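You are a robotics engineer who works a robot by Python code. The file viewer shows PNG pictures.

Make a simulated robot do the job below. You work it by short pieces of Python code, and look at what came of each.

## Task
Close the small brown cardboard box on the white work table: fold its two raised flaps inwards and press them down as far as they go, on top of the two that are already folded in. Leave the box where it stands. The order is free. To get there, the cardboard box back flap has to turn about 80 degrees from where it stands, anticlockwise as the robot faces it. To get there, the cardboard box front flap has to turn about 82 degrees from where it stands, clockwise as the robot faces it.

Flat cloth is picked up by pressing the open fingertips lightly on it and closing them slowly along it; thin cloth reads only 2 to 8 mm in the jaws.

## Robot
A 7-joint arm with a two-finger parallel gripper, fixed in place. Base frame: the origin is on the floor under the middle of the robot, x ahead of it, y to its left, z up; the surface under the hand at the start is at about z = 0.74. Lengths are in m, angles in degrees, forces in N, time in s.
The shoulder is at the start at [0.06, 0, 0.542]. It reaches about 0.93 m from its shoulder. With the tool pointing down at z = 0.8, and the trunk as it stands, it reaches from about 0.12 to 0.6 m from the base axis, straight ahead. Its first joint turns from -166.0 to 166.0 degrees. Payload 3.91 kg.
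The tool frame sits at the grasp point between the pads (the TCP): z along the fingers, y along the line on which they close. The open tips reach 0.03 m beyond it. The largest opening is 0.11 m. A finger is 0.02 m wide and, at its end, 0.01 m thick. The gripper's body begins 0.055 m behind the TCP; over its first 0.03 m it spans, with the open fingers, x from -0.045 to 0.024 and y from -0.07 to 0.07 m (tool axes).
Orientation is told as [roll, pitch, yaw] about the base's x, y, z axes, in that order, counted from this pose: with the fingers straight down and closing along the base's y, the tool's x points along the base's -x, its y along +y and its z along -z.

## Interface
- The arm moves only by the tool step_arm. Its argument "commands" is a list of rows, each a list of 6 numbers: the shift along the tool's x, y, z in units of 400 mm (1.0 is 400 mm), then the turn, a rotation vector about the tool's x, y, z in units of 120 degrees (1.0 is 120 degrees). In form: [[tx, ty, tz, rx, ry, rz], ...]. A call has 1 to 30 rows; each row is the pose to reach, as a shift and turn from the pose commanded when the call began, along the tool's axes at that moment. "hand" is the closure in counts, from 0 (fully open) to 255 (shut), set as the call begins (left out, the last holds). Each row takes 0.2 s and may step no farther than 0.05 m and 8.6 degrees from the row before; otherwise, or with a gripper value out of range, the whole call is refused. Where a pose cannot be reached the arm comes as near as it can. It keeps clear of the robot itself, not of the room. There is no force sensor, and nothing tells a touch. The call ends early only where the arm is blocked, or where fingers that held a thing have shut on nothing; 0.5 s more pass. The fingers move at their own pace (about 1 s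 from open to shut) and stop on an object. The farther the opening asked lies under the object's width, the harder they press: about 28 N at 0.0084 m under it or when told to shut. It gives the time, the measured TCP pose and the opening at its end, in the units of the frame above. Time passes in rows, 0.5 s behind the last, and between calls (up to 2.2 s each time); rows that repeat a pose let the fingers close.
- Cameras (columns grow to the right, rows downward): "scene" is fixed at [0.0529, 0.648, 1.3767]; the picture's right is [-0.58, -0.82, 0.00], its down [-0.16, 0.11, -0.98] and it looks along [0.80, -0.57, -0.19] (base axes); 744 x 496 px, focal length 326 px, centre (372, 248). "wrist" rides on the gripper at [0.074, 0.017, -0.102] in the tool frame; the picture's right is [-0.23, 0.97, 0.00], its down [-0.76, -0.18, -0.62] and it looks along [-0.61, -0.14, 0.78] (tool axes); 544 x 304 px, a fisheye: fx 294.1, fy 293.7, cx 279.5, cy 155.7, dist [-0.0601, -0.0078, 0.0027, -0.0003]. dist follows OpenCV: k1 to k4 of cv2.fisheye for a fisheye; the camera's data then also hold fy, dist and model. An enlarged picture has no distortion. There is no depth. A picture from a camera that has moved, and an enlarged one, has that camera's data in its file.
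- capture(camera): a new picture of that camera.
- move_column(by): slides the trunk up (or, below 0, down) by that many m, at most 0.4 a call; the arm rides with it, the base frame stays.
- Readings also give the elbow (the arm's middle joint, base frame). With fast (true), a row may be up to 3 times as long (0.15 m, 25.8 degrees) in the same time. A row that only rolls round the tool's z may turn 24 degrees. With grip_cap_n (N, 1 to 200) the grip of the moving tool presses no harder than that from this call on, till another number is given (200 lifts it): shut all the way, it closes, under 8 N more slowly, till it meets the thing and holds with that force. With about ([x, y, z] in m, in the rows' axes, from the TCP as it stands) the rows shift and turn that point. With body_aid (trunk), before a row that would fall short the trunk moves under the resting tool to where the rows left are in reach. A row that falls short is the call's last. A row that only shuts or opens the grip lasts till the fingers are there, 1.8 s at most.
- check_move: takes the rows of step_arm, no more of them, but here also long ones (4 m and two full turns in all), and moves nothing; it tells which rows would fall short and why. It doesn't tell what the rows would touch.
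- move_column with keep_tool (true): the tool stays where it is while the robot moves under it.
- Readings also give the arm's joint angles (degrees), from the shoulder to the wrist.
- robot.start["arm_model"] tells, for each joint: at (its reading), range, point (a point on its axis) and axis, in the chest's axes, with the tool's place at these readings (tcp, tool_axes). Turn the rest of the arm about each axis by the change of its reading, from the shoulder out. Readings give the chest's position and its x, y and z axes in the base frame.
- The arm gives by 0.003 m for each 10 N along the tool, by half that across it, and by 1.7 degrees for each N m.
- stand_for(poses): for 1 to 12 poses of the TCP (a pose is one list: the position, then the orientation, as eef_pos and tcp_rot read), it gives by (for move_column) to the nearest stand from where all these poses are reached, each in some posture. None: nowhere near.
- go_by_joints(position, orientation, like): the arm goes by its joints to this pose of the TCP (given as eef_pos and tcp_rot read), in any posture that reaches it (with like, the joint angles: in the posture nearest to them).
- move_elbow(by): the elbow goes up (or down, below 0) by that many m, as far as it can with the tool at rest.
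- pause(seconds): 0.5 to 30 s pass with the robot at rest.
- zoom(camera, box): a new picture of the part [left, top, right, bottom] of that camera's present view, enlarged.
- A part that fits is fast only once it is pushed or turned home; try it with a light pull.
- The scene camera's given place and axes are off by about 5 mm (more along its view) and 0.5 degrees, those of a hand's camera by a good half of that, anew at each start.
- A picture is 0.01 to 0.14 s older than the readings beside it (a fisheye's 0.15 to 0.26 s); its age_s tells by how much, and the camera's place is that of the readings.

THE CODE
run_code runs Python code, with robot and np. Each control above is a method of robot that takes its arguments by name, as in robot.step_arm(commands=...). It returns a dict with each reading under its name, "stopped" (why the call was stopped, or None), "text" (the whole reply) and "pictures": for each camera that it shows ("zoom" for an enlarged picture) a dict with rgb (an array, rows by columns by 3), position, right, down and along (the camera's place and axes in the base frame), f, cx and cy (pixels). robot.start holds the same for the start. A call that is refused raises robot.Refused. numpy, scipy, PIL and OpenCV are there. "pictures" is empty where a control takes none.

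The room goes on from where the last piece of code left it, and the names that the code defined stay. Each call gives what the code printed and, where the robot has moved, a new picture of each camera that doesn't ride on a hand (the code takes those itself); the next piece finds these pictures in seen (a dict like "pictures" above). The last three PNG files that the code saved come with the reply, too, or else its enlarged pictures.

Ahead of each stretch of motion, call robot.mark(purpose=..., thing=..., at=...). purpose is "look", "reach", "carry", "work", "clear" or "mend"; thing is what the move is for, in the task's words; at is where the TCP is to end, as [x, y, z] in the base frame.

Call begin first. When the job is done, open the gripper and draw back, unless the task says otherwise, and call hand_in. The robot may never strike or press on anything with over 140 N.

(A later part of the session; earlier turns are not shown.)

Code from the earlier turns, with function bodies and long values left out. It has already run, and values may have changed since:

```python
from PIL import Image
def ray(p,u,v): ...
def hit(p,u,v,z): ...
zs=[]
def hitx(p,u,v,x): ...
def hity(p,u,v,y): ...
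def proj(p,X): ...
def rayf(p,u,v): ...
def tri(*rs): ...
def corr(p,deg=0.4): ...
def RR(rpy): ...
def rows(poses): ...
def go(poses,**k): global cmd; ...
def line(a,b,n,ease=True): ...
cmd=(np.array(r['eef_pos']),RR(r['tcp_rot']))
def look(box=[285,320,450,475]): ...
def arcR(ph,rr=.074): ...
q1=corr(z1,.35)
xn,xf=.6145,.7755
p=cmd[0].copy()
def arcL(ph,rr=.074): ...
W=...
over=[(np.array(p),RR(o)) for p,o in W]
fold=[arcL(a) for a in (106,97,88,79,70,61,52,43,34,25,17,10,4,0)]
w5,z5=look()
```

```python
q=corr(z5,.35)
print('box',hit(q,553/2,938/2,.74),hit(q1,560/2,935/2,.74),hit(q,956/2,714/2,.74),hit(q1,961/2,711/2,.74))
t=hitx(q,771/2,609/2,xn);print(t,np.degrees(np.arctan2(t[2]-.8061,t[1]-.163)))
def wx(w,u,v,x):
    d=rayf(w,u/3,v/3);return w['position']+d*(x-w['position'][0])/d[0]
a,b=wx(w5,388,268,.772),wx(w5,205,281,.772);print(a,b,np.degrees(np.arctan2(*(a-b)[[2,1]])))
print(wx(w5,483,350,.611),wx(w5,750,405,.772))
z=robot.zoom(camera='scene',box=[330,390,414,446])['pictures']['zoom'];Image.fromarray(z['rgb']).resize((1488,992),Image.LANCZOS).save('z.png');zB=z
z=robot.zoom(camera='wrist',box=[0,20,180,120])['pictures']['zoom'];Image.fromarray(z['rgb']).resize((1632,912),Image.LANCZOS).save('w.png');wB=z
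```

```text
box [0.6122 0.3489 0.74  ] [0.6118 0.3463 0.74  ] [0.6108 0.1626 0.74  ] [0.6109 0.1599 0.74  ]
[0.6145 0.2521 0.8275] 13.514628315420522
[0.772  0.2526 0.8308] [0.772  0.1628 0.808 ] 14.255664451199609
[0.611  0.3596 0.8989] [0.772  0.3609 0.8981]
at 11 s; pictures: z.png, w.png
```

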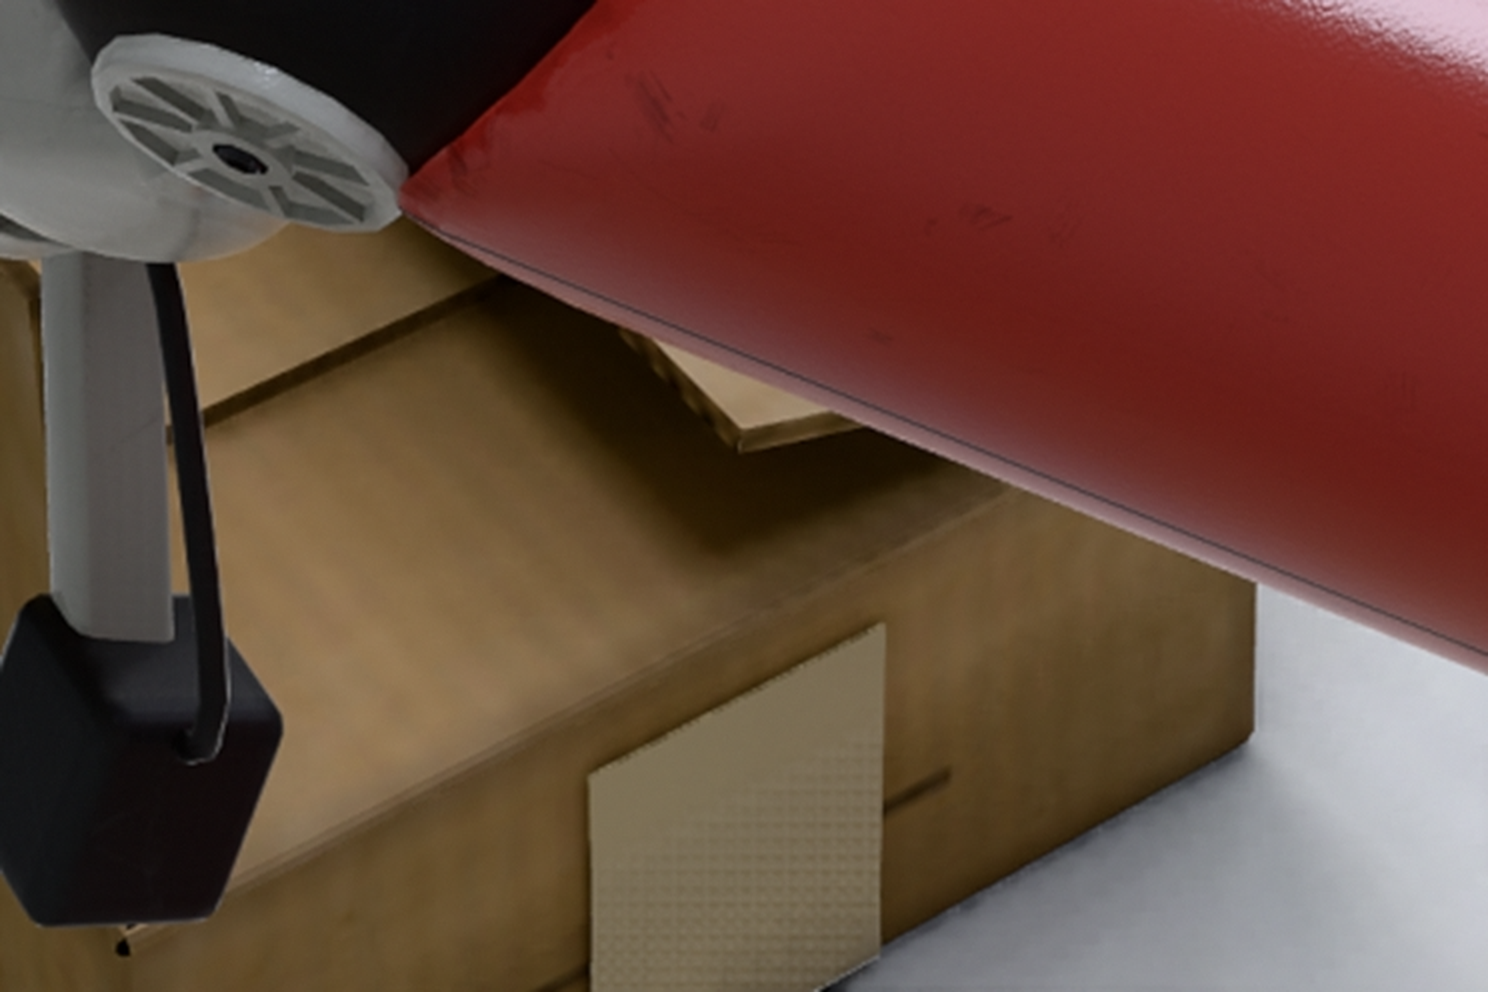

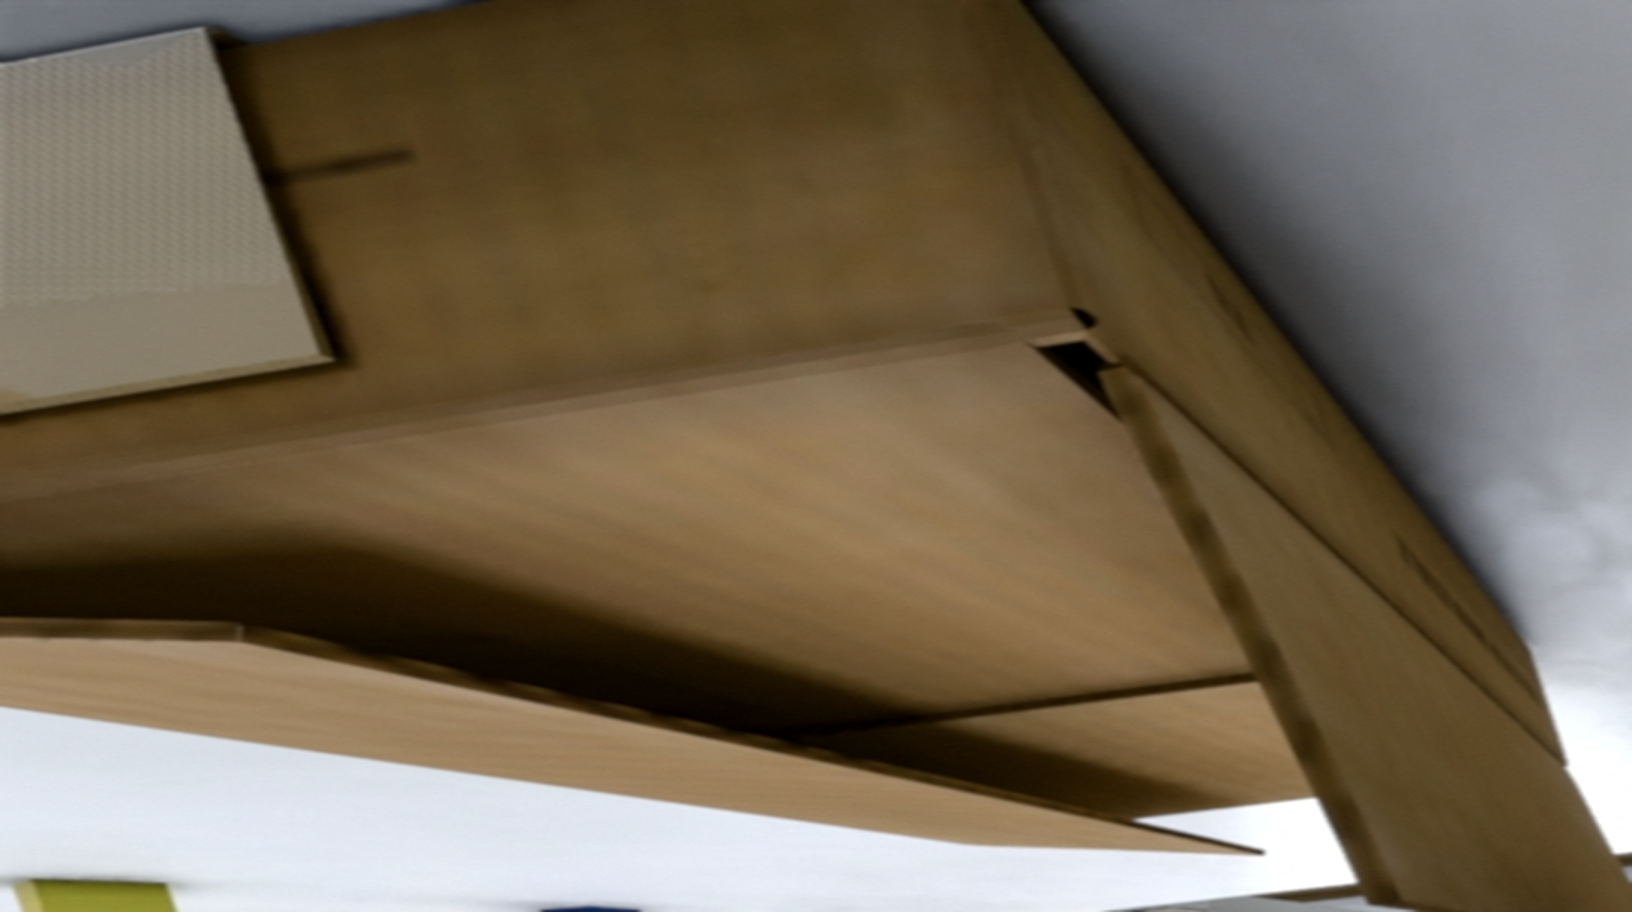

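```python
fold=[(p+[0.001,.002,-.003],R) for p,R in [arcL(a) for a in (106,97,88,79,70,61,52,43,34,25,17,10,4,0)]]
robot.mark(purpose='work',thing='cardboard box front flap',at=fold[-1][0].tolist())
r=go(fold);print(cmd[0])
w6,z6=look()
```

```text
t: 14.8
eef_pos: [0.6652, 0.2835, 0.8393]
tcp_rot: [0.2, -50.4, -0.1]
grip_width: 0.0
joint angles: [-33.6, 22.6, -2.2, 72.0, -33.6, 44.9, 47.5]
elbow: [0.2117, 0.0992, 0.9655]
joints allow a turn about the tool's z of: [170.0, -230.0]
trunk travel left (down, up): [-0.187, 0.003]
chest position: [0.0015, 0.0007, 0.6314]
chest axes: [[1.0, 0.0, -0.0015], [0.0, 1.0, -0.0023], [0.0015, 0.0023, 1.0]]
[0.6674 0.283  0.8339]
at 15 s; pictures: scene, w.png, z.png
```

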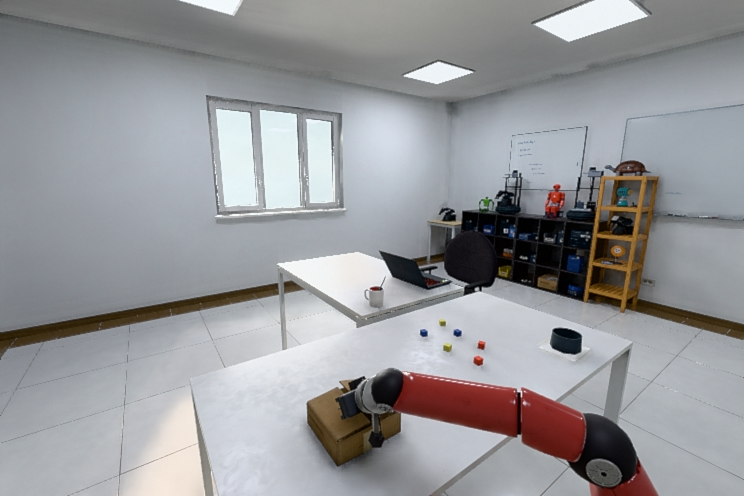

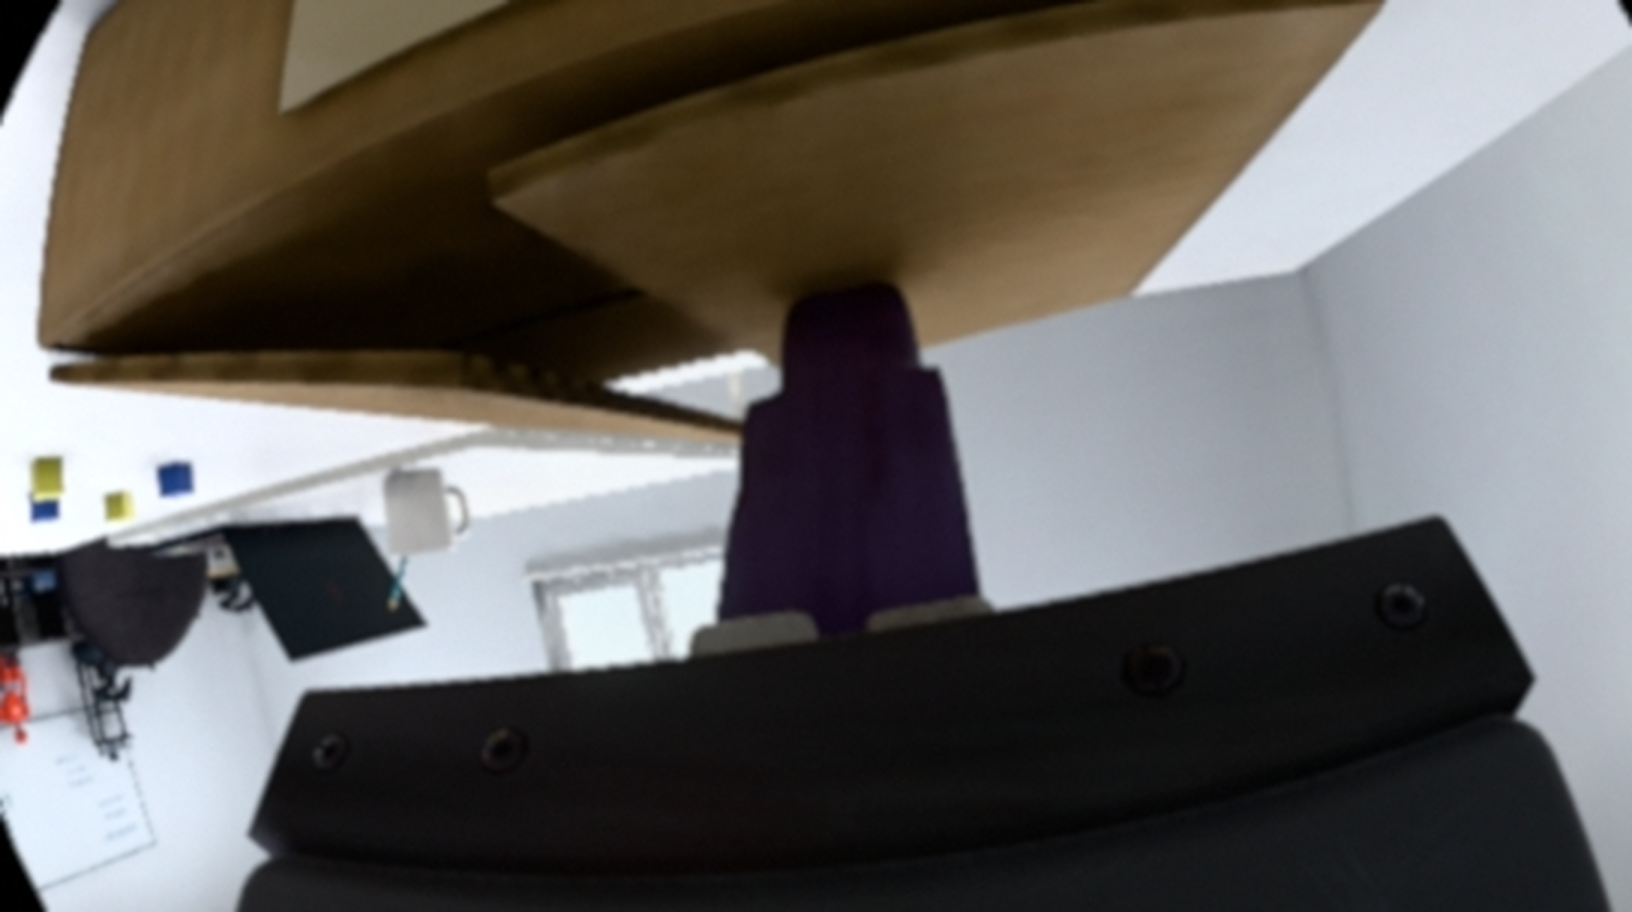

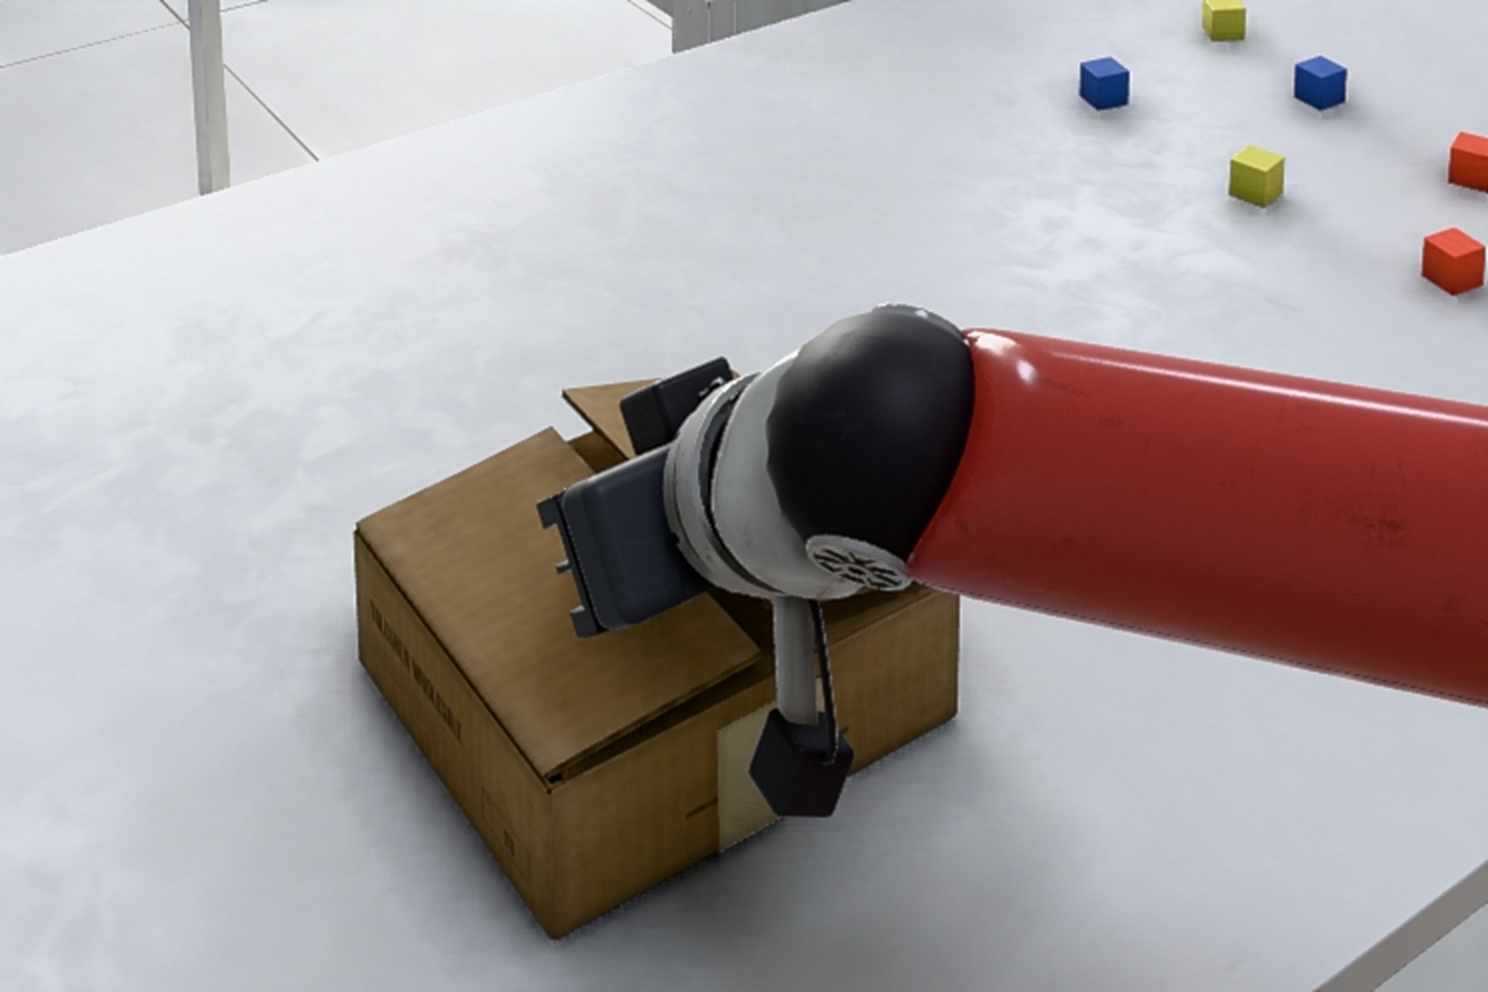

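```python
p=cmd[0].copy()
r=go([(p+[.0005,0,-.0025],cmd[1]),(p+[.001,0,-.005],cmd[1])]);print(cmd[0])
w7,z7=look()
```

```text
t: 15.6
eef_pos: [0.666, 0.2837, 0.8368]
tcp_rot: [0.4, -50.4, -0.1]
grip_width: 0.0
joint angles: [-33.7, 22.8, -2.3, 72.4, -33.9, 44.3, 47.8]
elbow: [0.2135, 0.0963, 0.9623]
joints allow a turn about the tool's z of: [170.0, -230.0]
trunk travel left (down, up): [-0.187, 0.003]
chest position: [0.0012, 0.0006, 0.6314]
chest axes: [[1.0, 0.0, -0.0011], [0.0, 1.0, -0.0022], [0.0011, 0.0022, 1.0]]
[0.6684 0.283  0.8289]
at 16 s; pictures: scene, w.png, z.png
```

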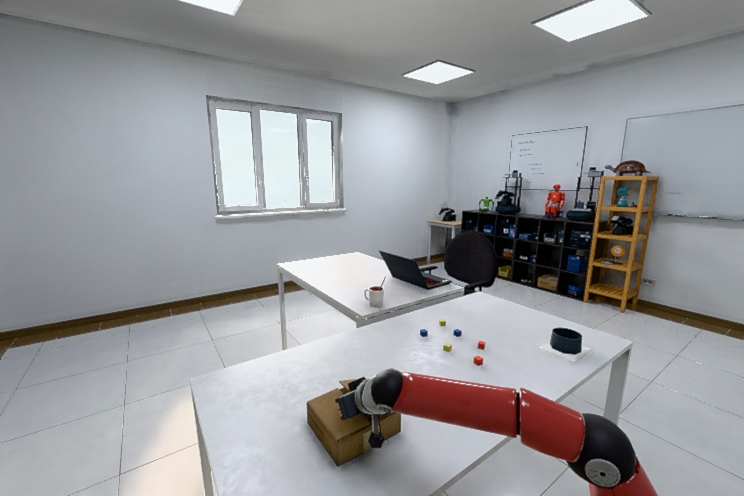

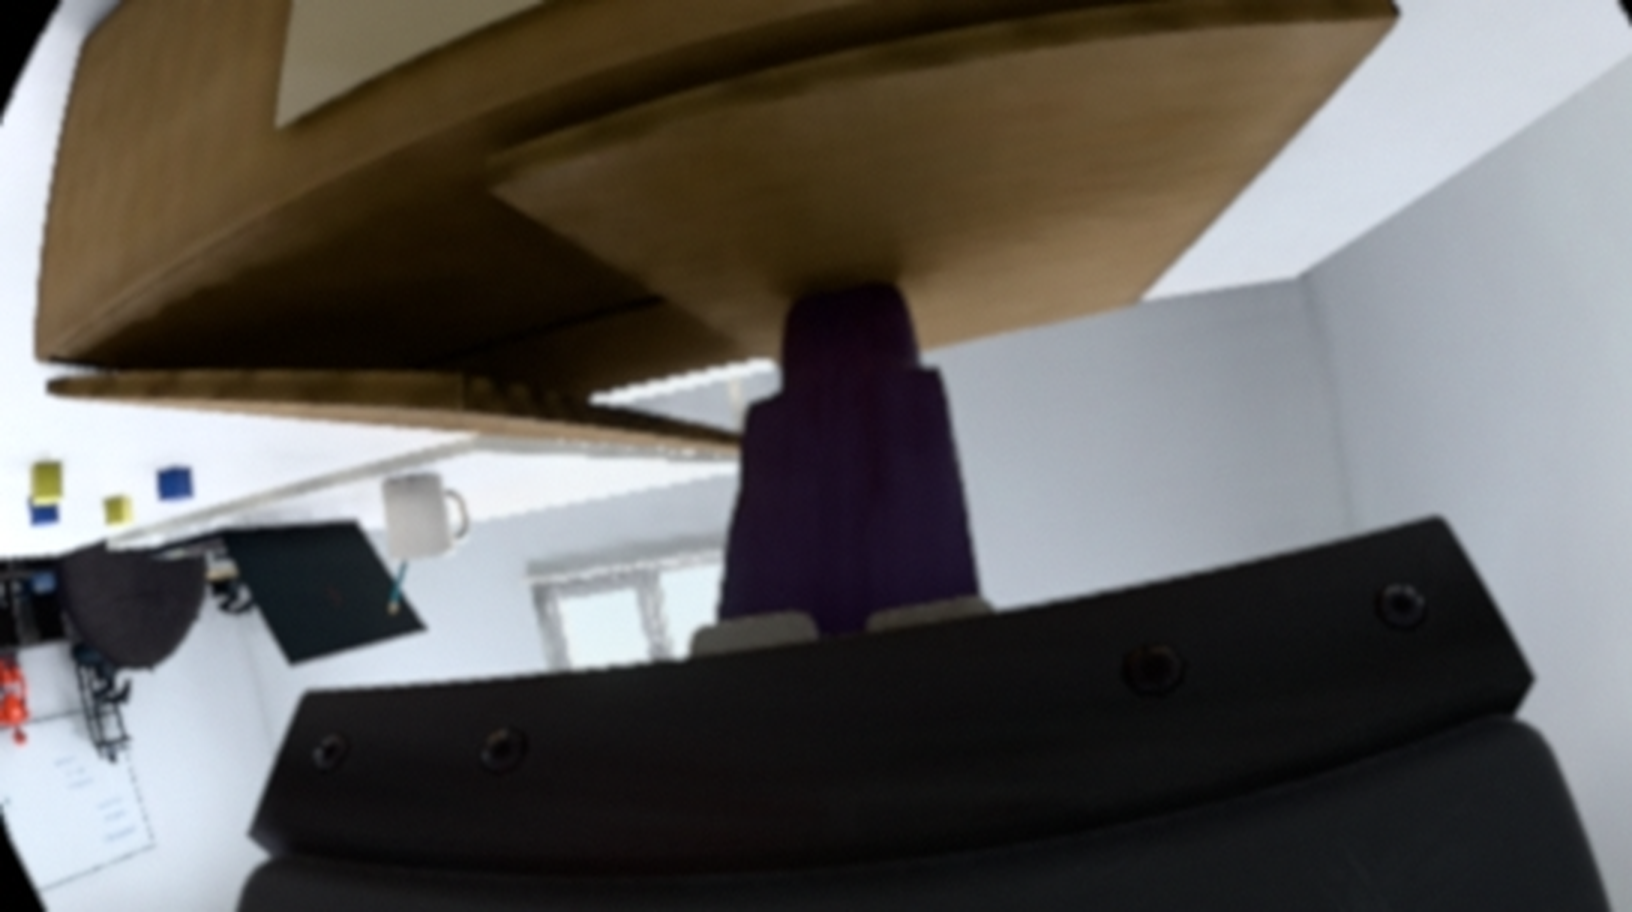

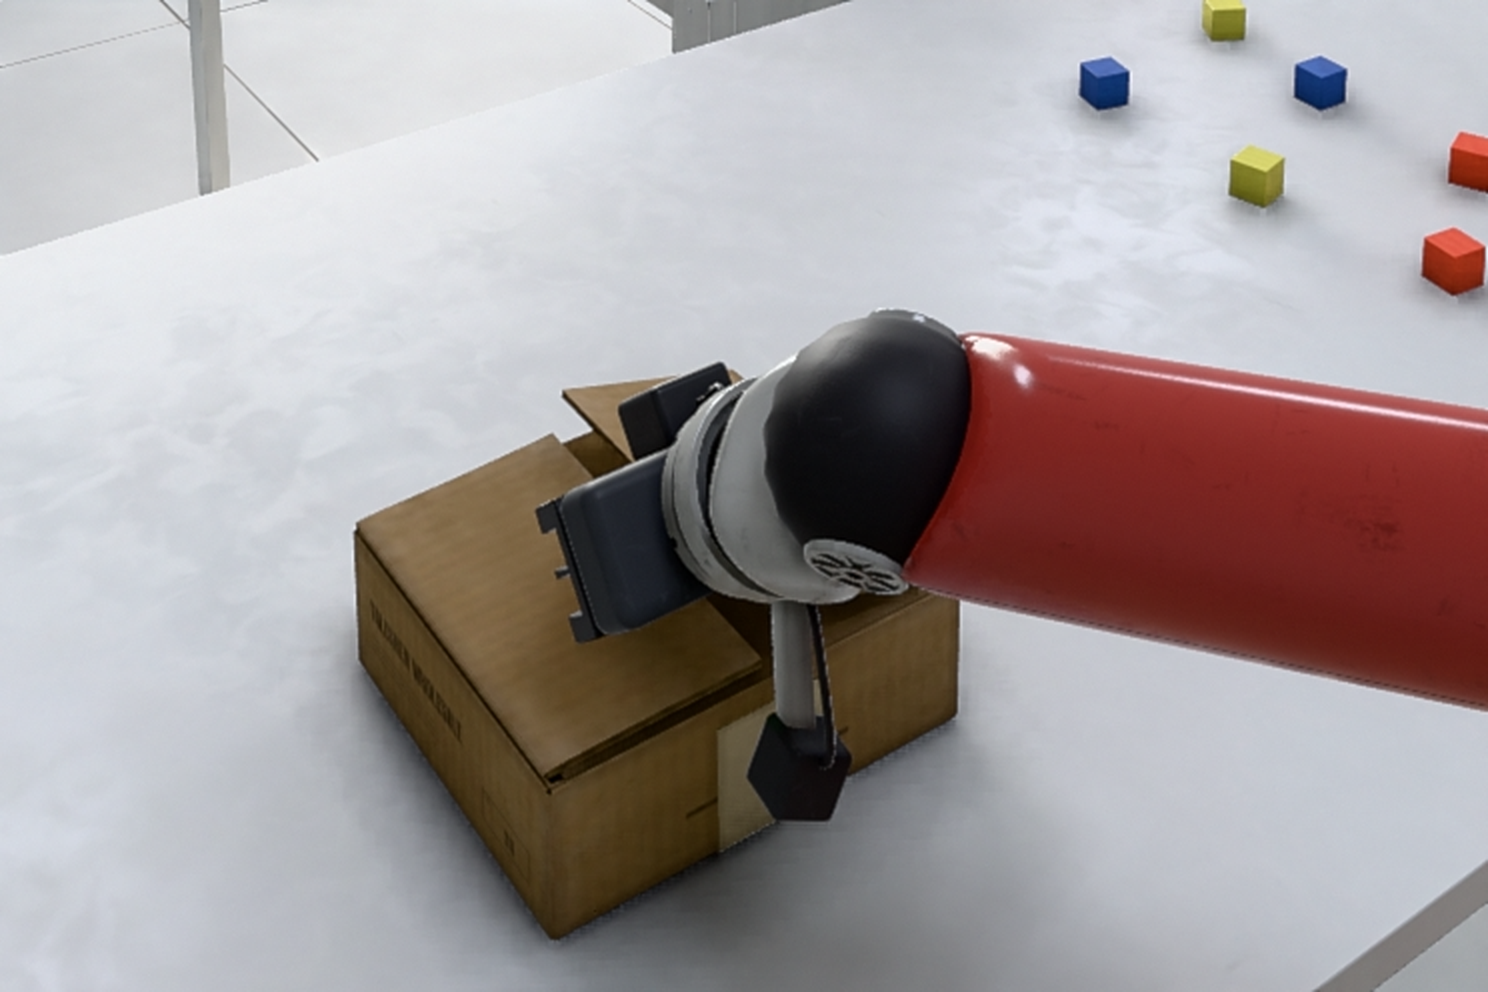

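```python
Rk=cmd[1]
up=[(np.array(p),Rk) for p in ([.668,.283,.838],[.667,.284,.852],[.666,.284,.868],[.660,.280,.886])]
robot.mark(purpose='clear',thing='cardboard box front flap',at=up[-1][0].tolist())
r=go(up)
w8,z8=look()
wC=robot.zoom(camera='wrist',box=[60,0,500,120])['pictures']['zoom'];Image.fromarray(wC['rgb']).resize((1632,912),Image.LANCZOS).save('wz.png')
```

```text
t: 16.9
eef_pos: [0.6571, 0.2797, 0.8897]
tcp_rot: [0.2, -49.8, -0.1]
grip_width: 0.0
joint angles: [-32.6, 22.1, -0.6, 64.4, -30.5, 52.4, 42.0]
elbow: [0.2088, 0.0956, 0.9644]
joints allow a turn about the tool's z of: [140.0, -220.0]
trunk travel left (down, up): [-0.187, 0.003]
chest position: [0.0018, 0.0008, 0.6313]
chest axes: [[1.0, 0.0, -0.0021], [0.0, 1.0, -0.0026], [0.0021, 0.0026, 1.0]]
at 17 s; pictures: scene, w.png, z.png, wz.png
```

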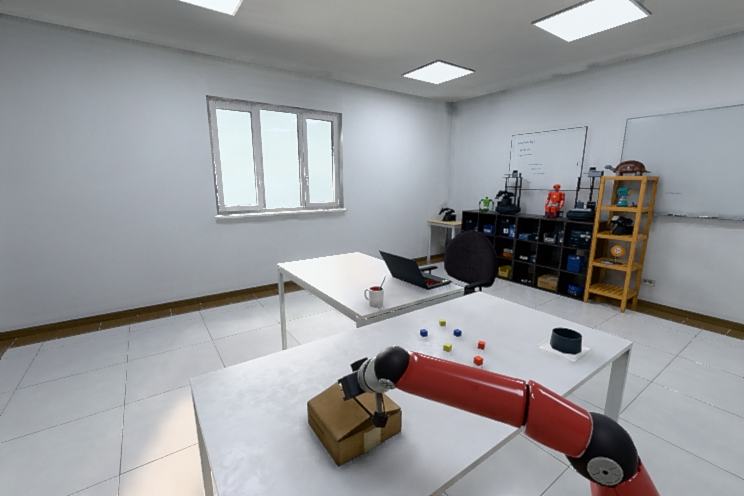

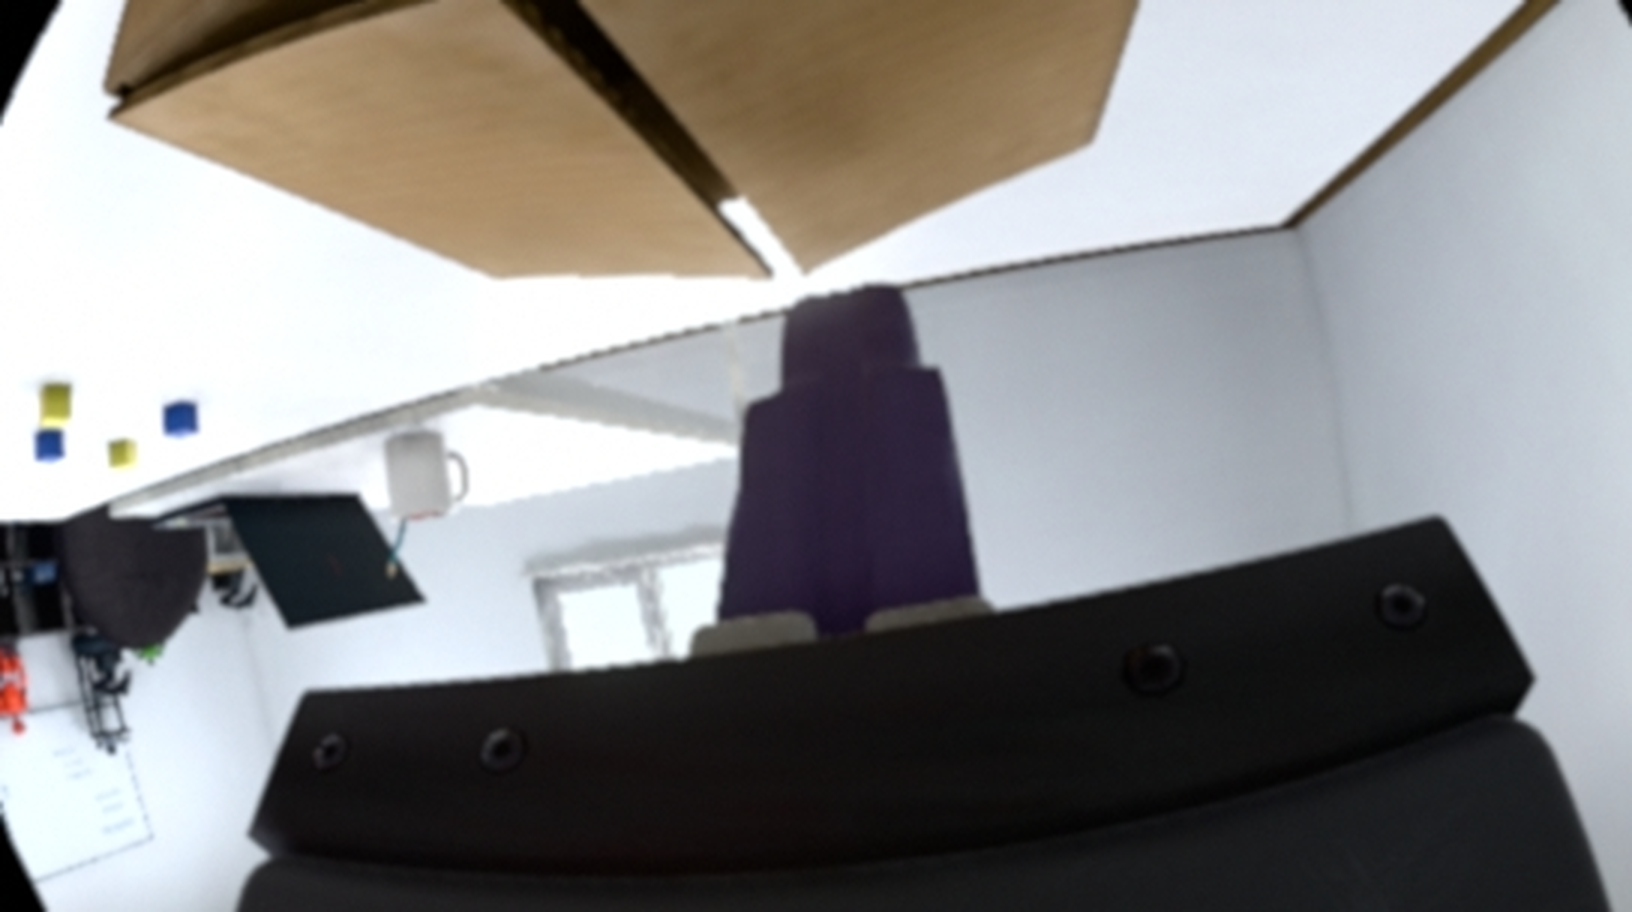

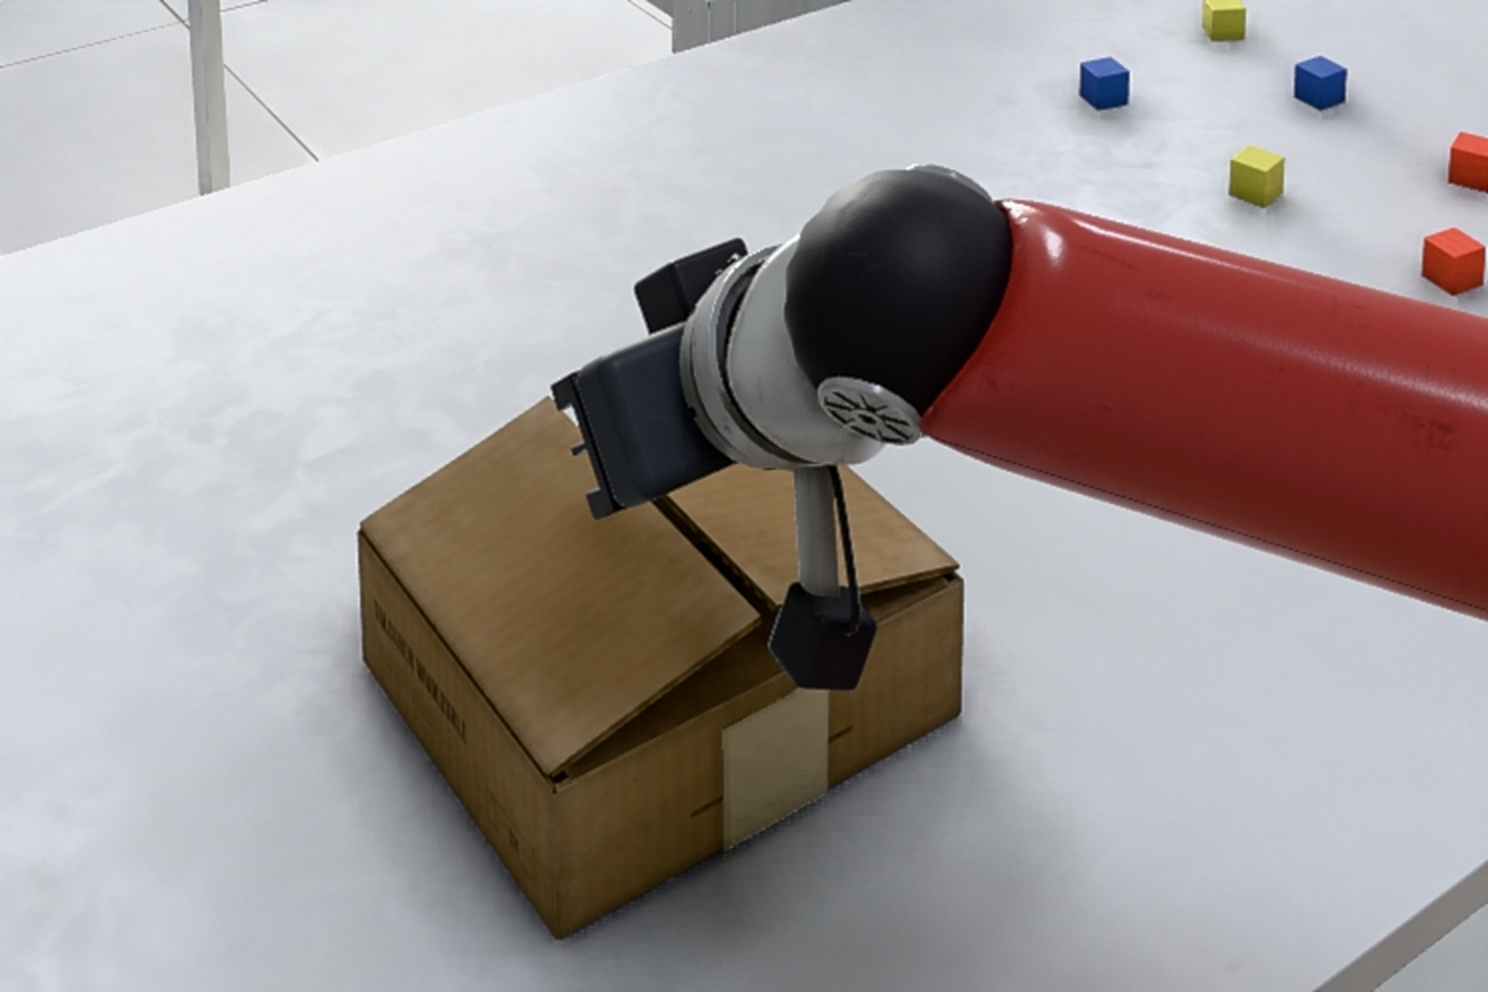

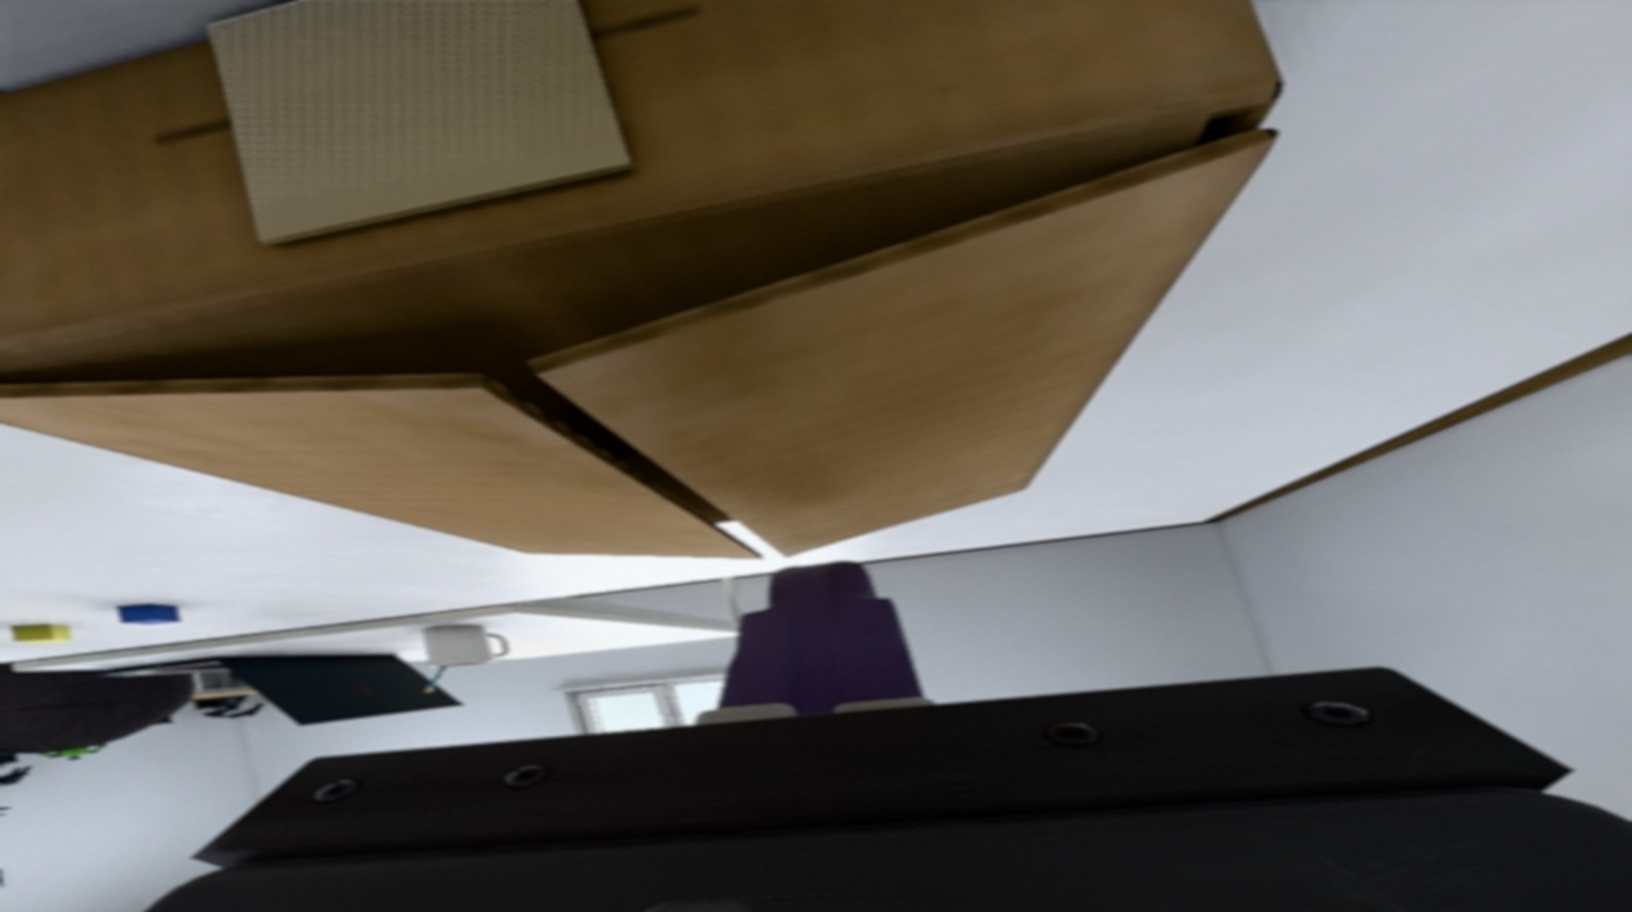

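```python
end=(np.array([.575,.215,.965]),Rk)
robot.mark(purpose='clear',thing='cardboard box',at=end[0].tolist())
r=go(line(cmd,end,5),hand=0)
w9,z9=look()
zF=robot.zoom(camera='scene',box=[298,372,412,470])['pictures']['zoom'];Image.fromarray(zF['rgb']).resize((1488,992),Image.LANCZOS).save('z.png')
for a,b in [((773,278),(497,277)),((806,272),(1093,141))]:
    d=wx(w8,*a,.772)-wx(w8,*b,.772);print(d,np.degrees(np.arctan2(d[2],abs(d[1]))))
```

```text
t: 18.4
eef_pos: [0.5727, 0.2154, 0.9679]
tcp_rot: [0.4, -50.1, -0.3]
grip_width: 0.1101
joint angles: [-30.8, 6.5, -0.1, 72.8, -27.3, 57.8, 36.4]
elbow: [0.1283, 0.0413, 0.9999]
joints allow a turn about the tool's z of: [130.0, -210.0]
trunk travel left (down, up): [-0.187, 0.003]
chest position: [0.0013, 0.0005, 0.6313]
chest axes: [[1.0, 0.0, -0.0013], [0.0, 1.0, -0.002], [0.0013, 0.002, 1.0]]
[0.     0.0884 0.0231] 14.611447033804545
[ 0.     -0.0892  0.0237] 14.909360387406943
at 18 s; pictures: scene, w.png, z.png
```

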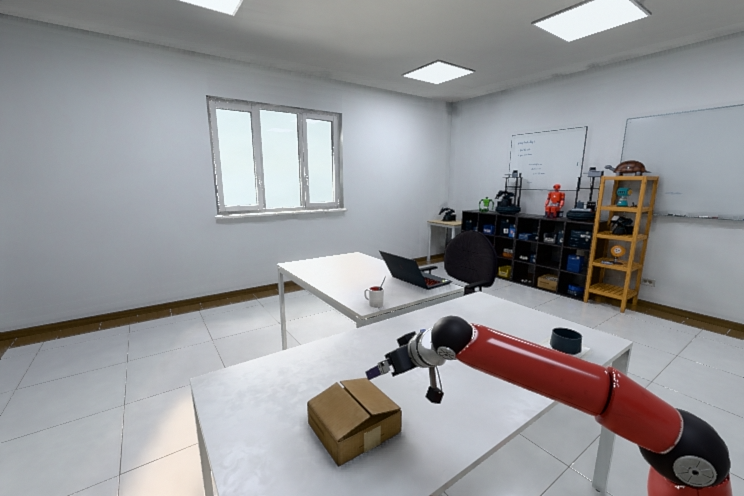

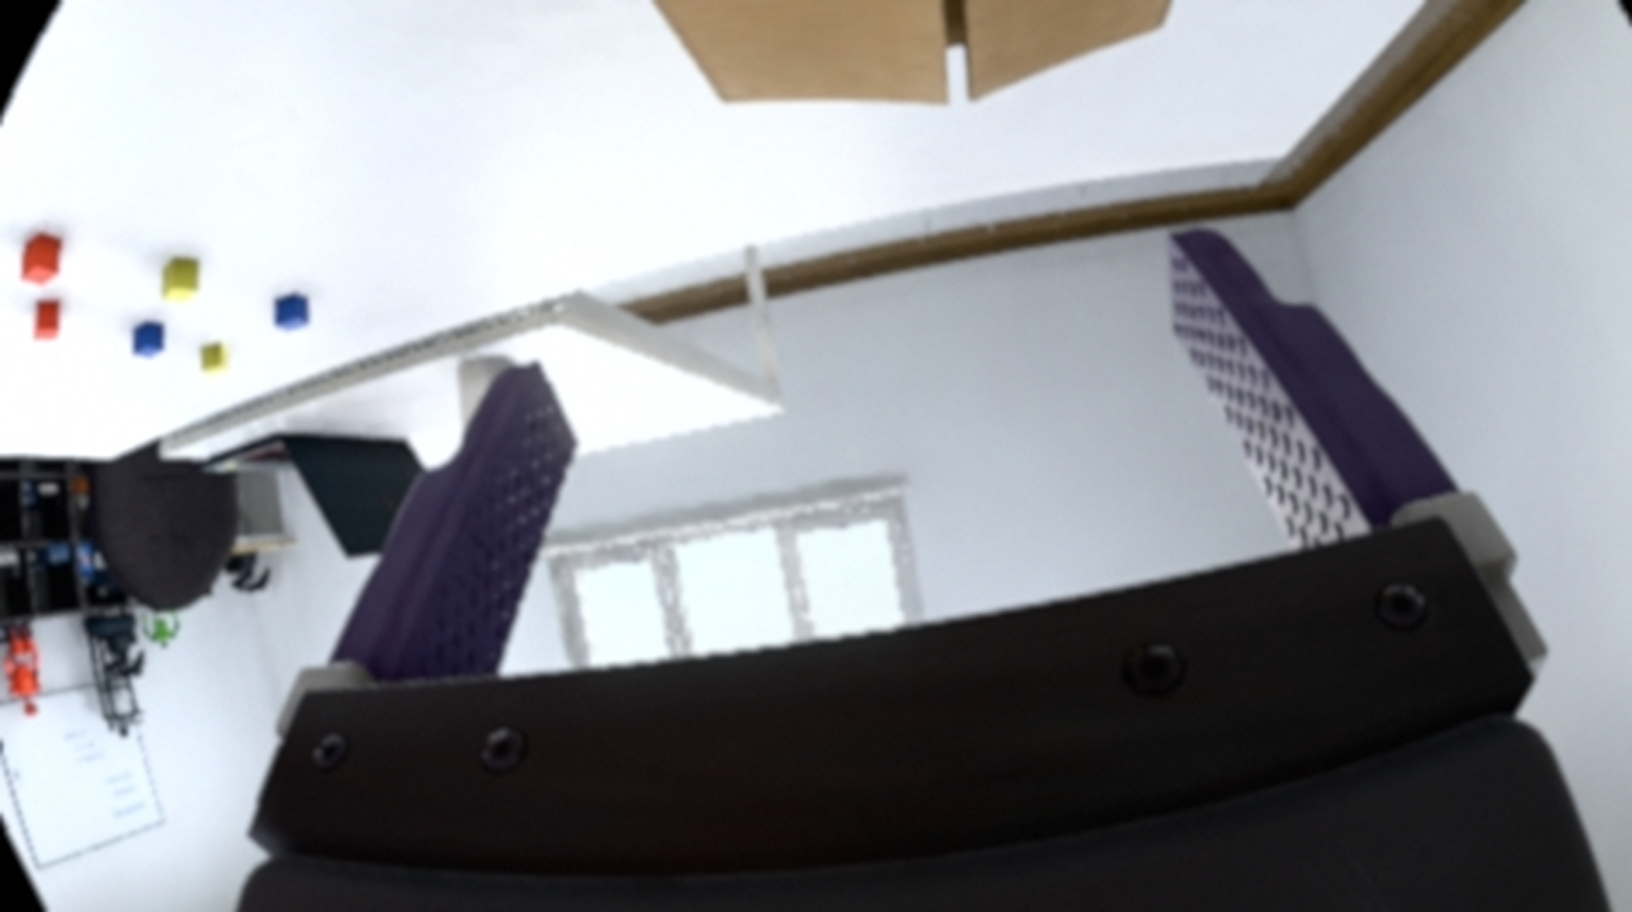

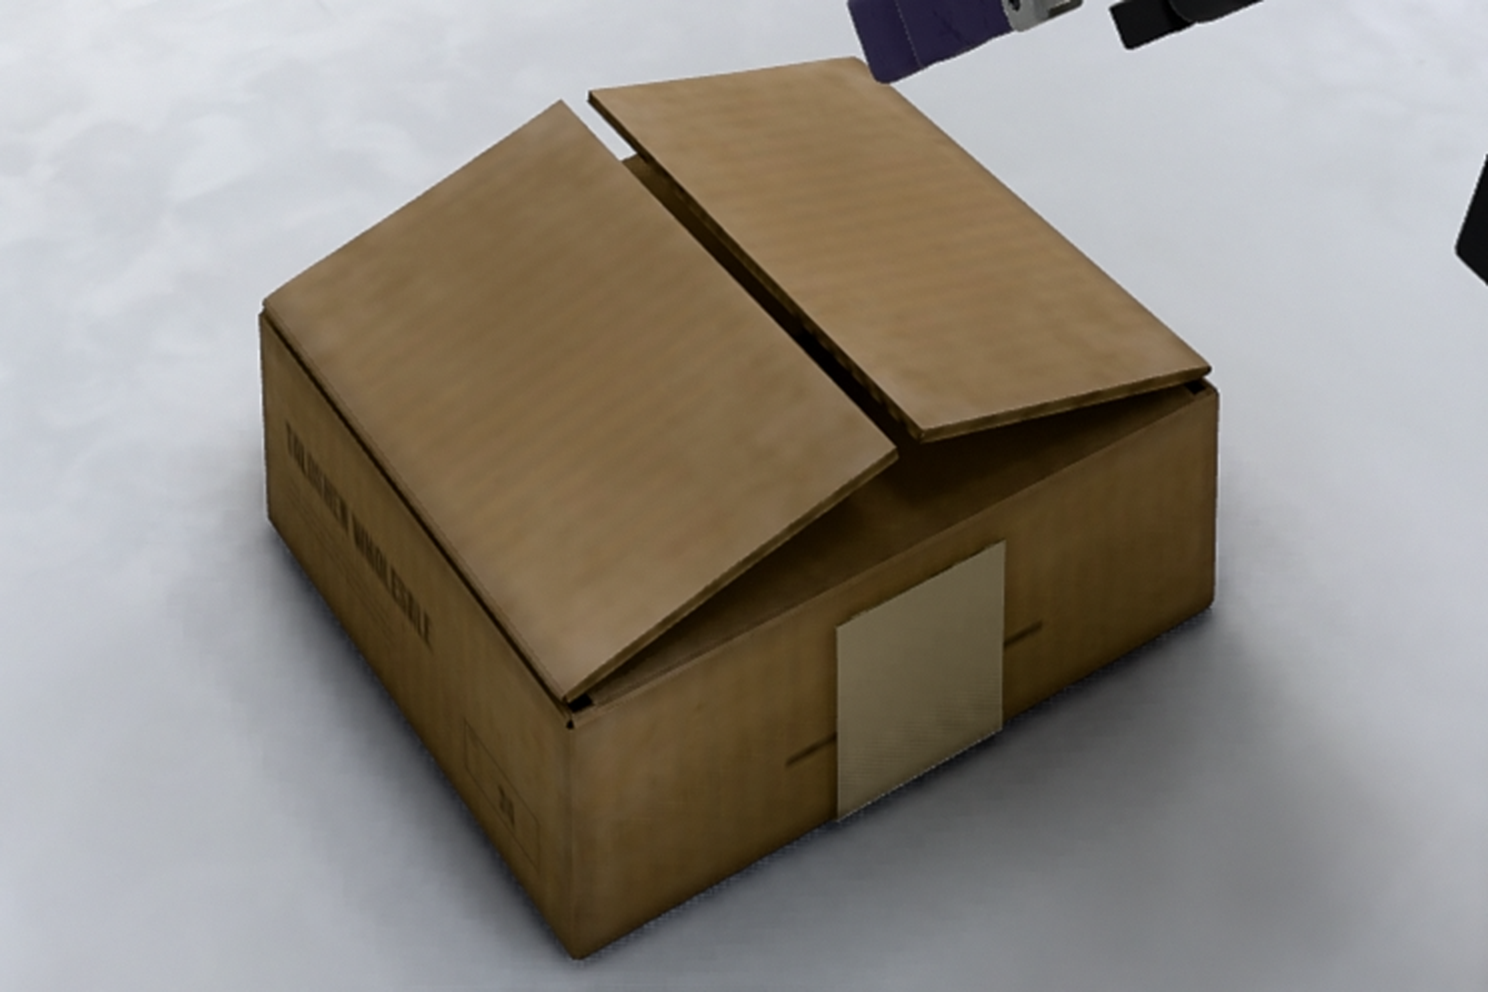

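```python
qF=corr(zF,.35)
def ang(q,t,b,s):
    d=hitx(q,t[0]/2,t[1]/2,xn)-hitx(q,b[0]/2,b[1]/2,xn);return np.degrees(np.arctan2(d[2],s*d[1]))
b0,b1=ang(corr(zs[1],.35),(939,417),(908,805),1),ang(qF,(922,435),(1210,370),1)
f0,f1=ang(corr(zs[0],.35),(703,486),(752,893),-1),ang(qF,(897,453),(568,699),-1)
print('back',b0,b1,b0-b1,'front',f0,f1,f0-f1)
print(hit(qF,579/2,960/2,.74)-hit(q1,560/2,935/2,.74),hit(qF,1213/2,605/2,.74)-hit(q1,961/2,711/2,.74))
```

```text
back 94.11250131261356 14.096920132214445 80.01558118039911 front 95.09285932154009 13.167977102646136 81.92488221889396
[-0.0017  0.0011  0.    ] [-0.0017  0.0017  0.    ]
at 18 s; pictures: none, as the robot has not moved
```

Request:
hand_in()

```text
Handed in.
```

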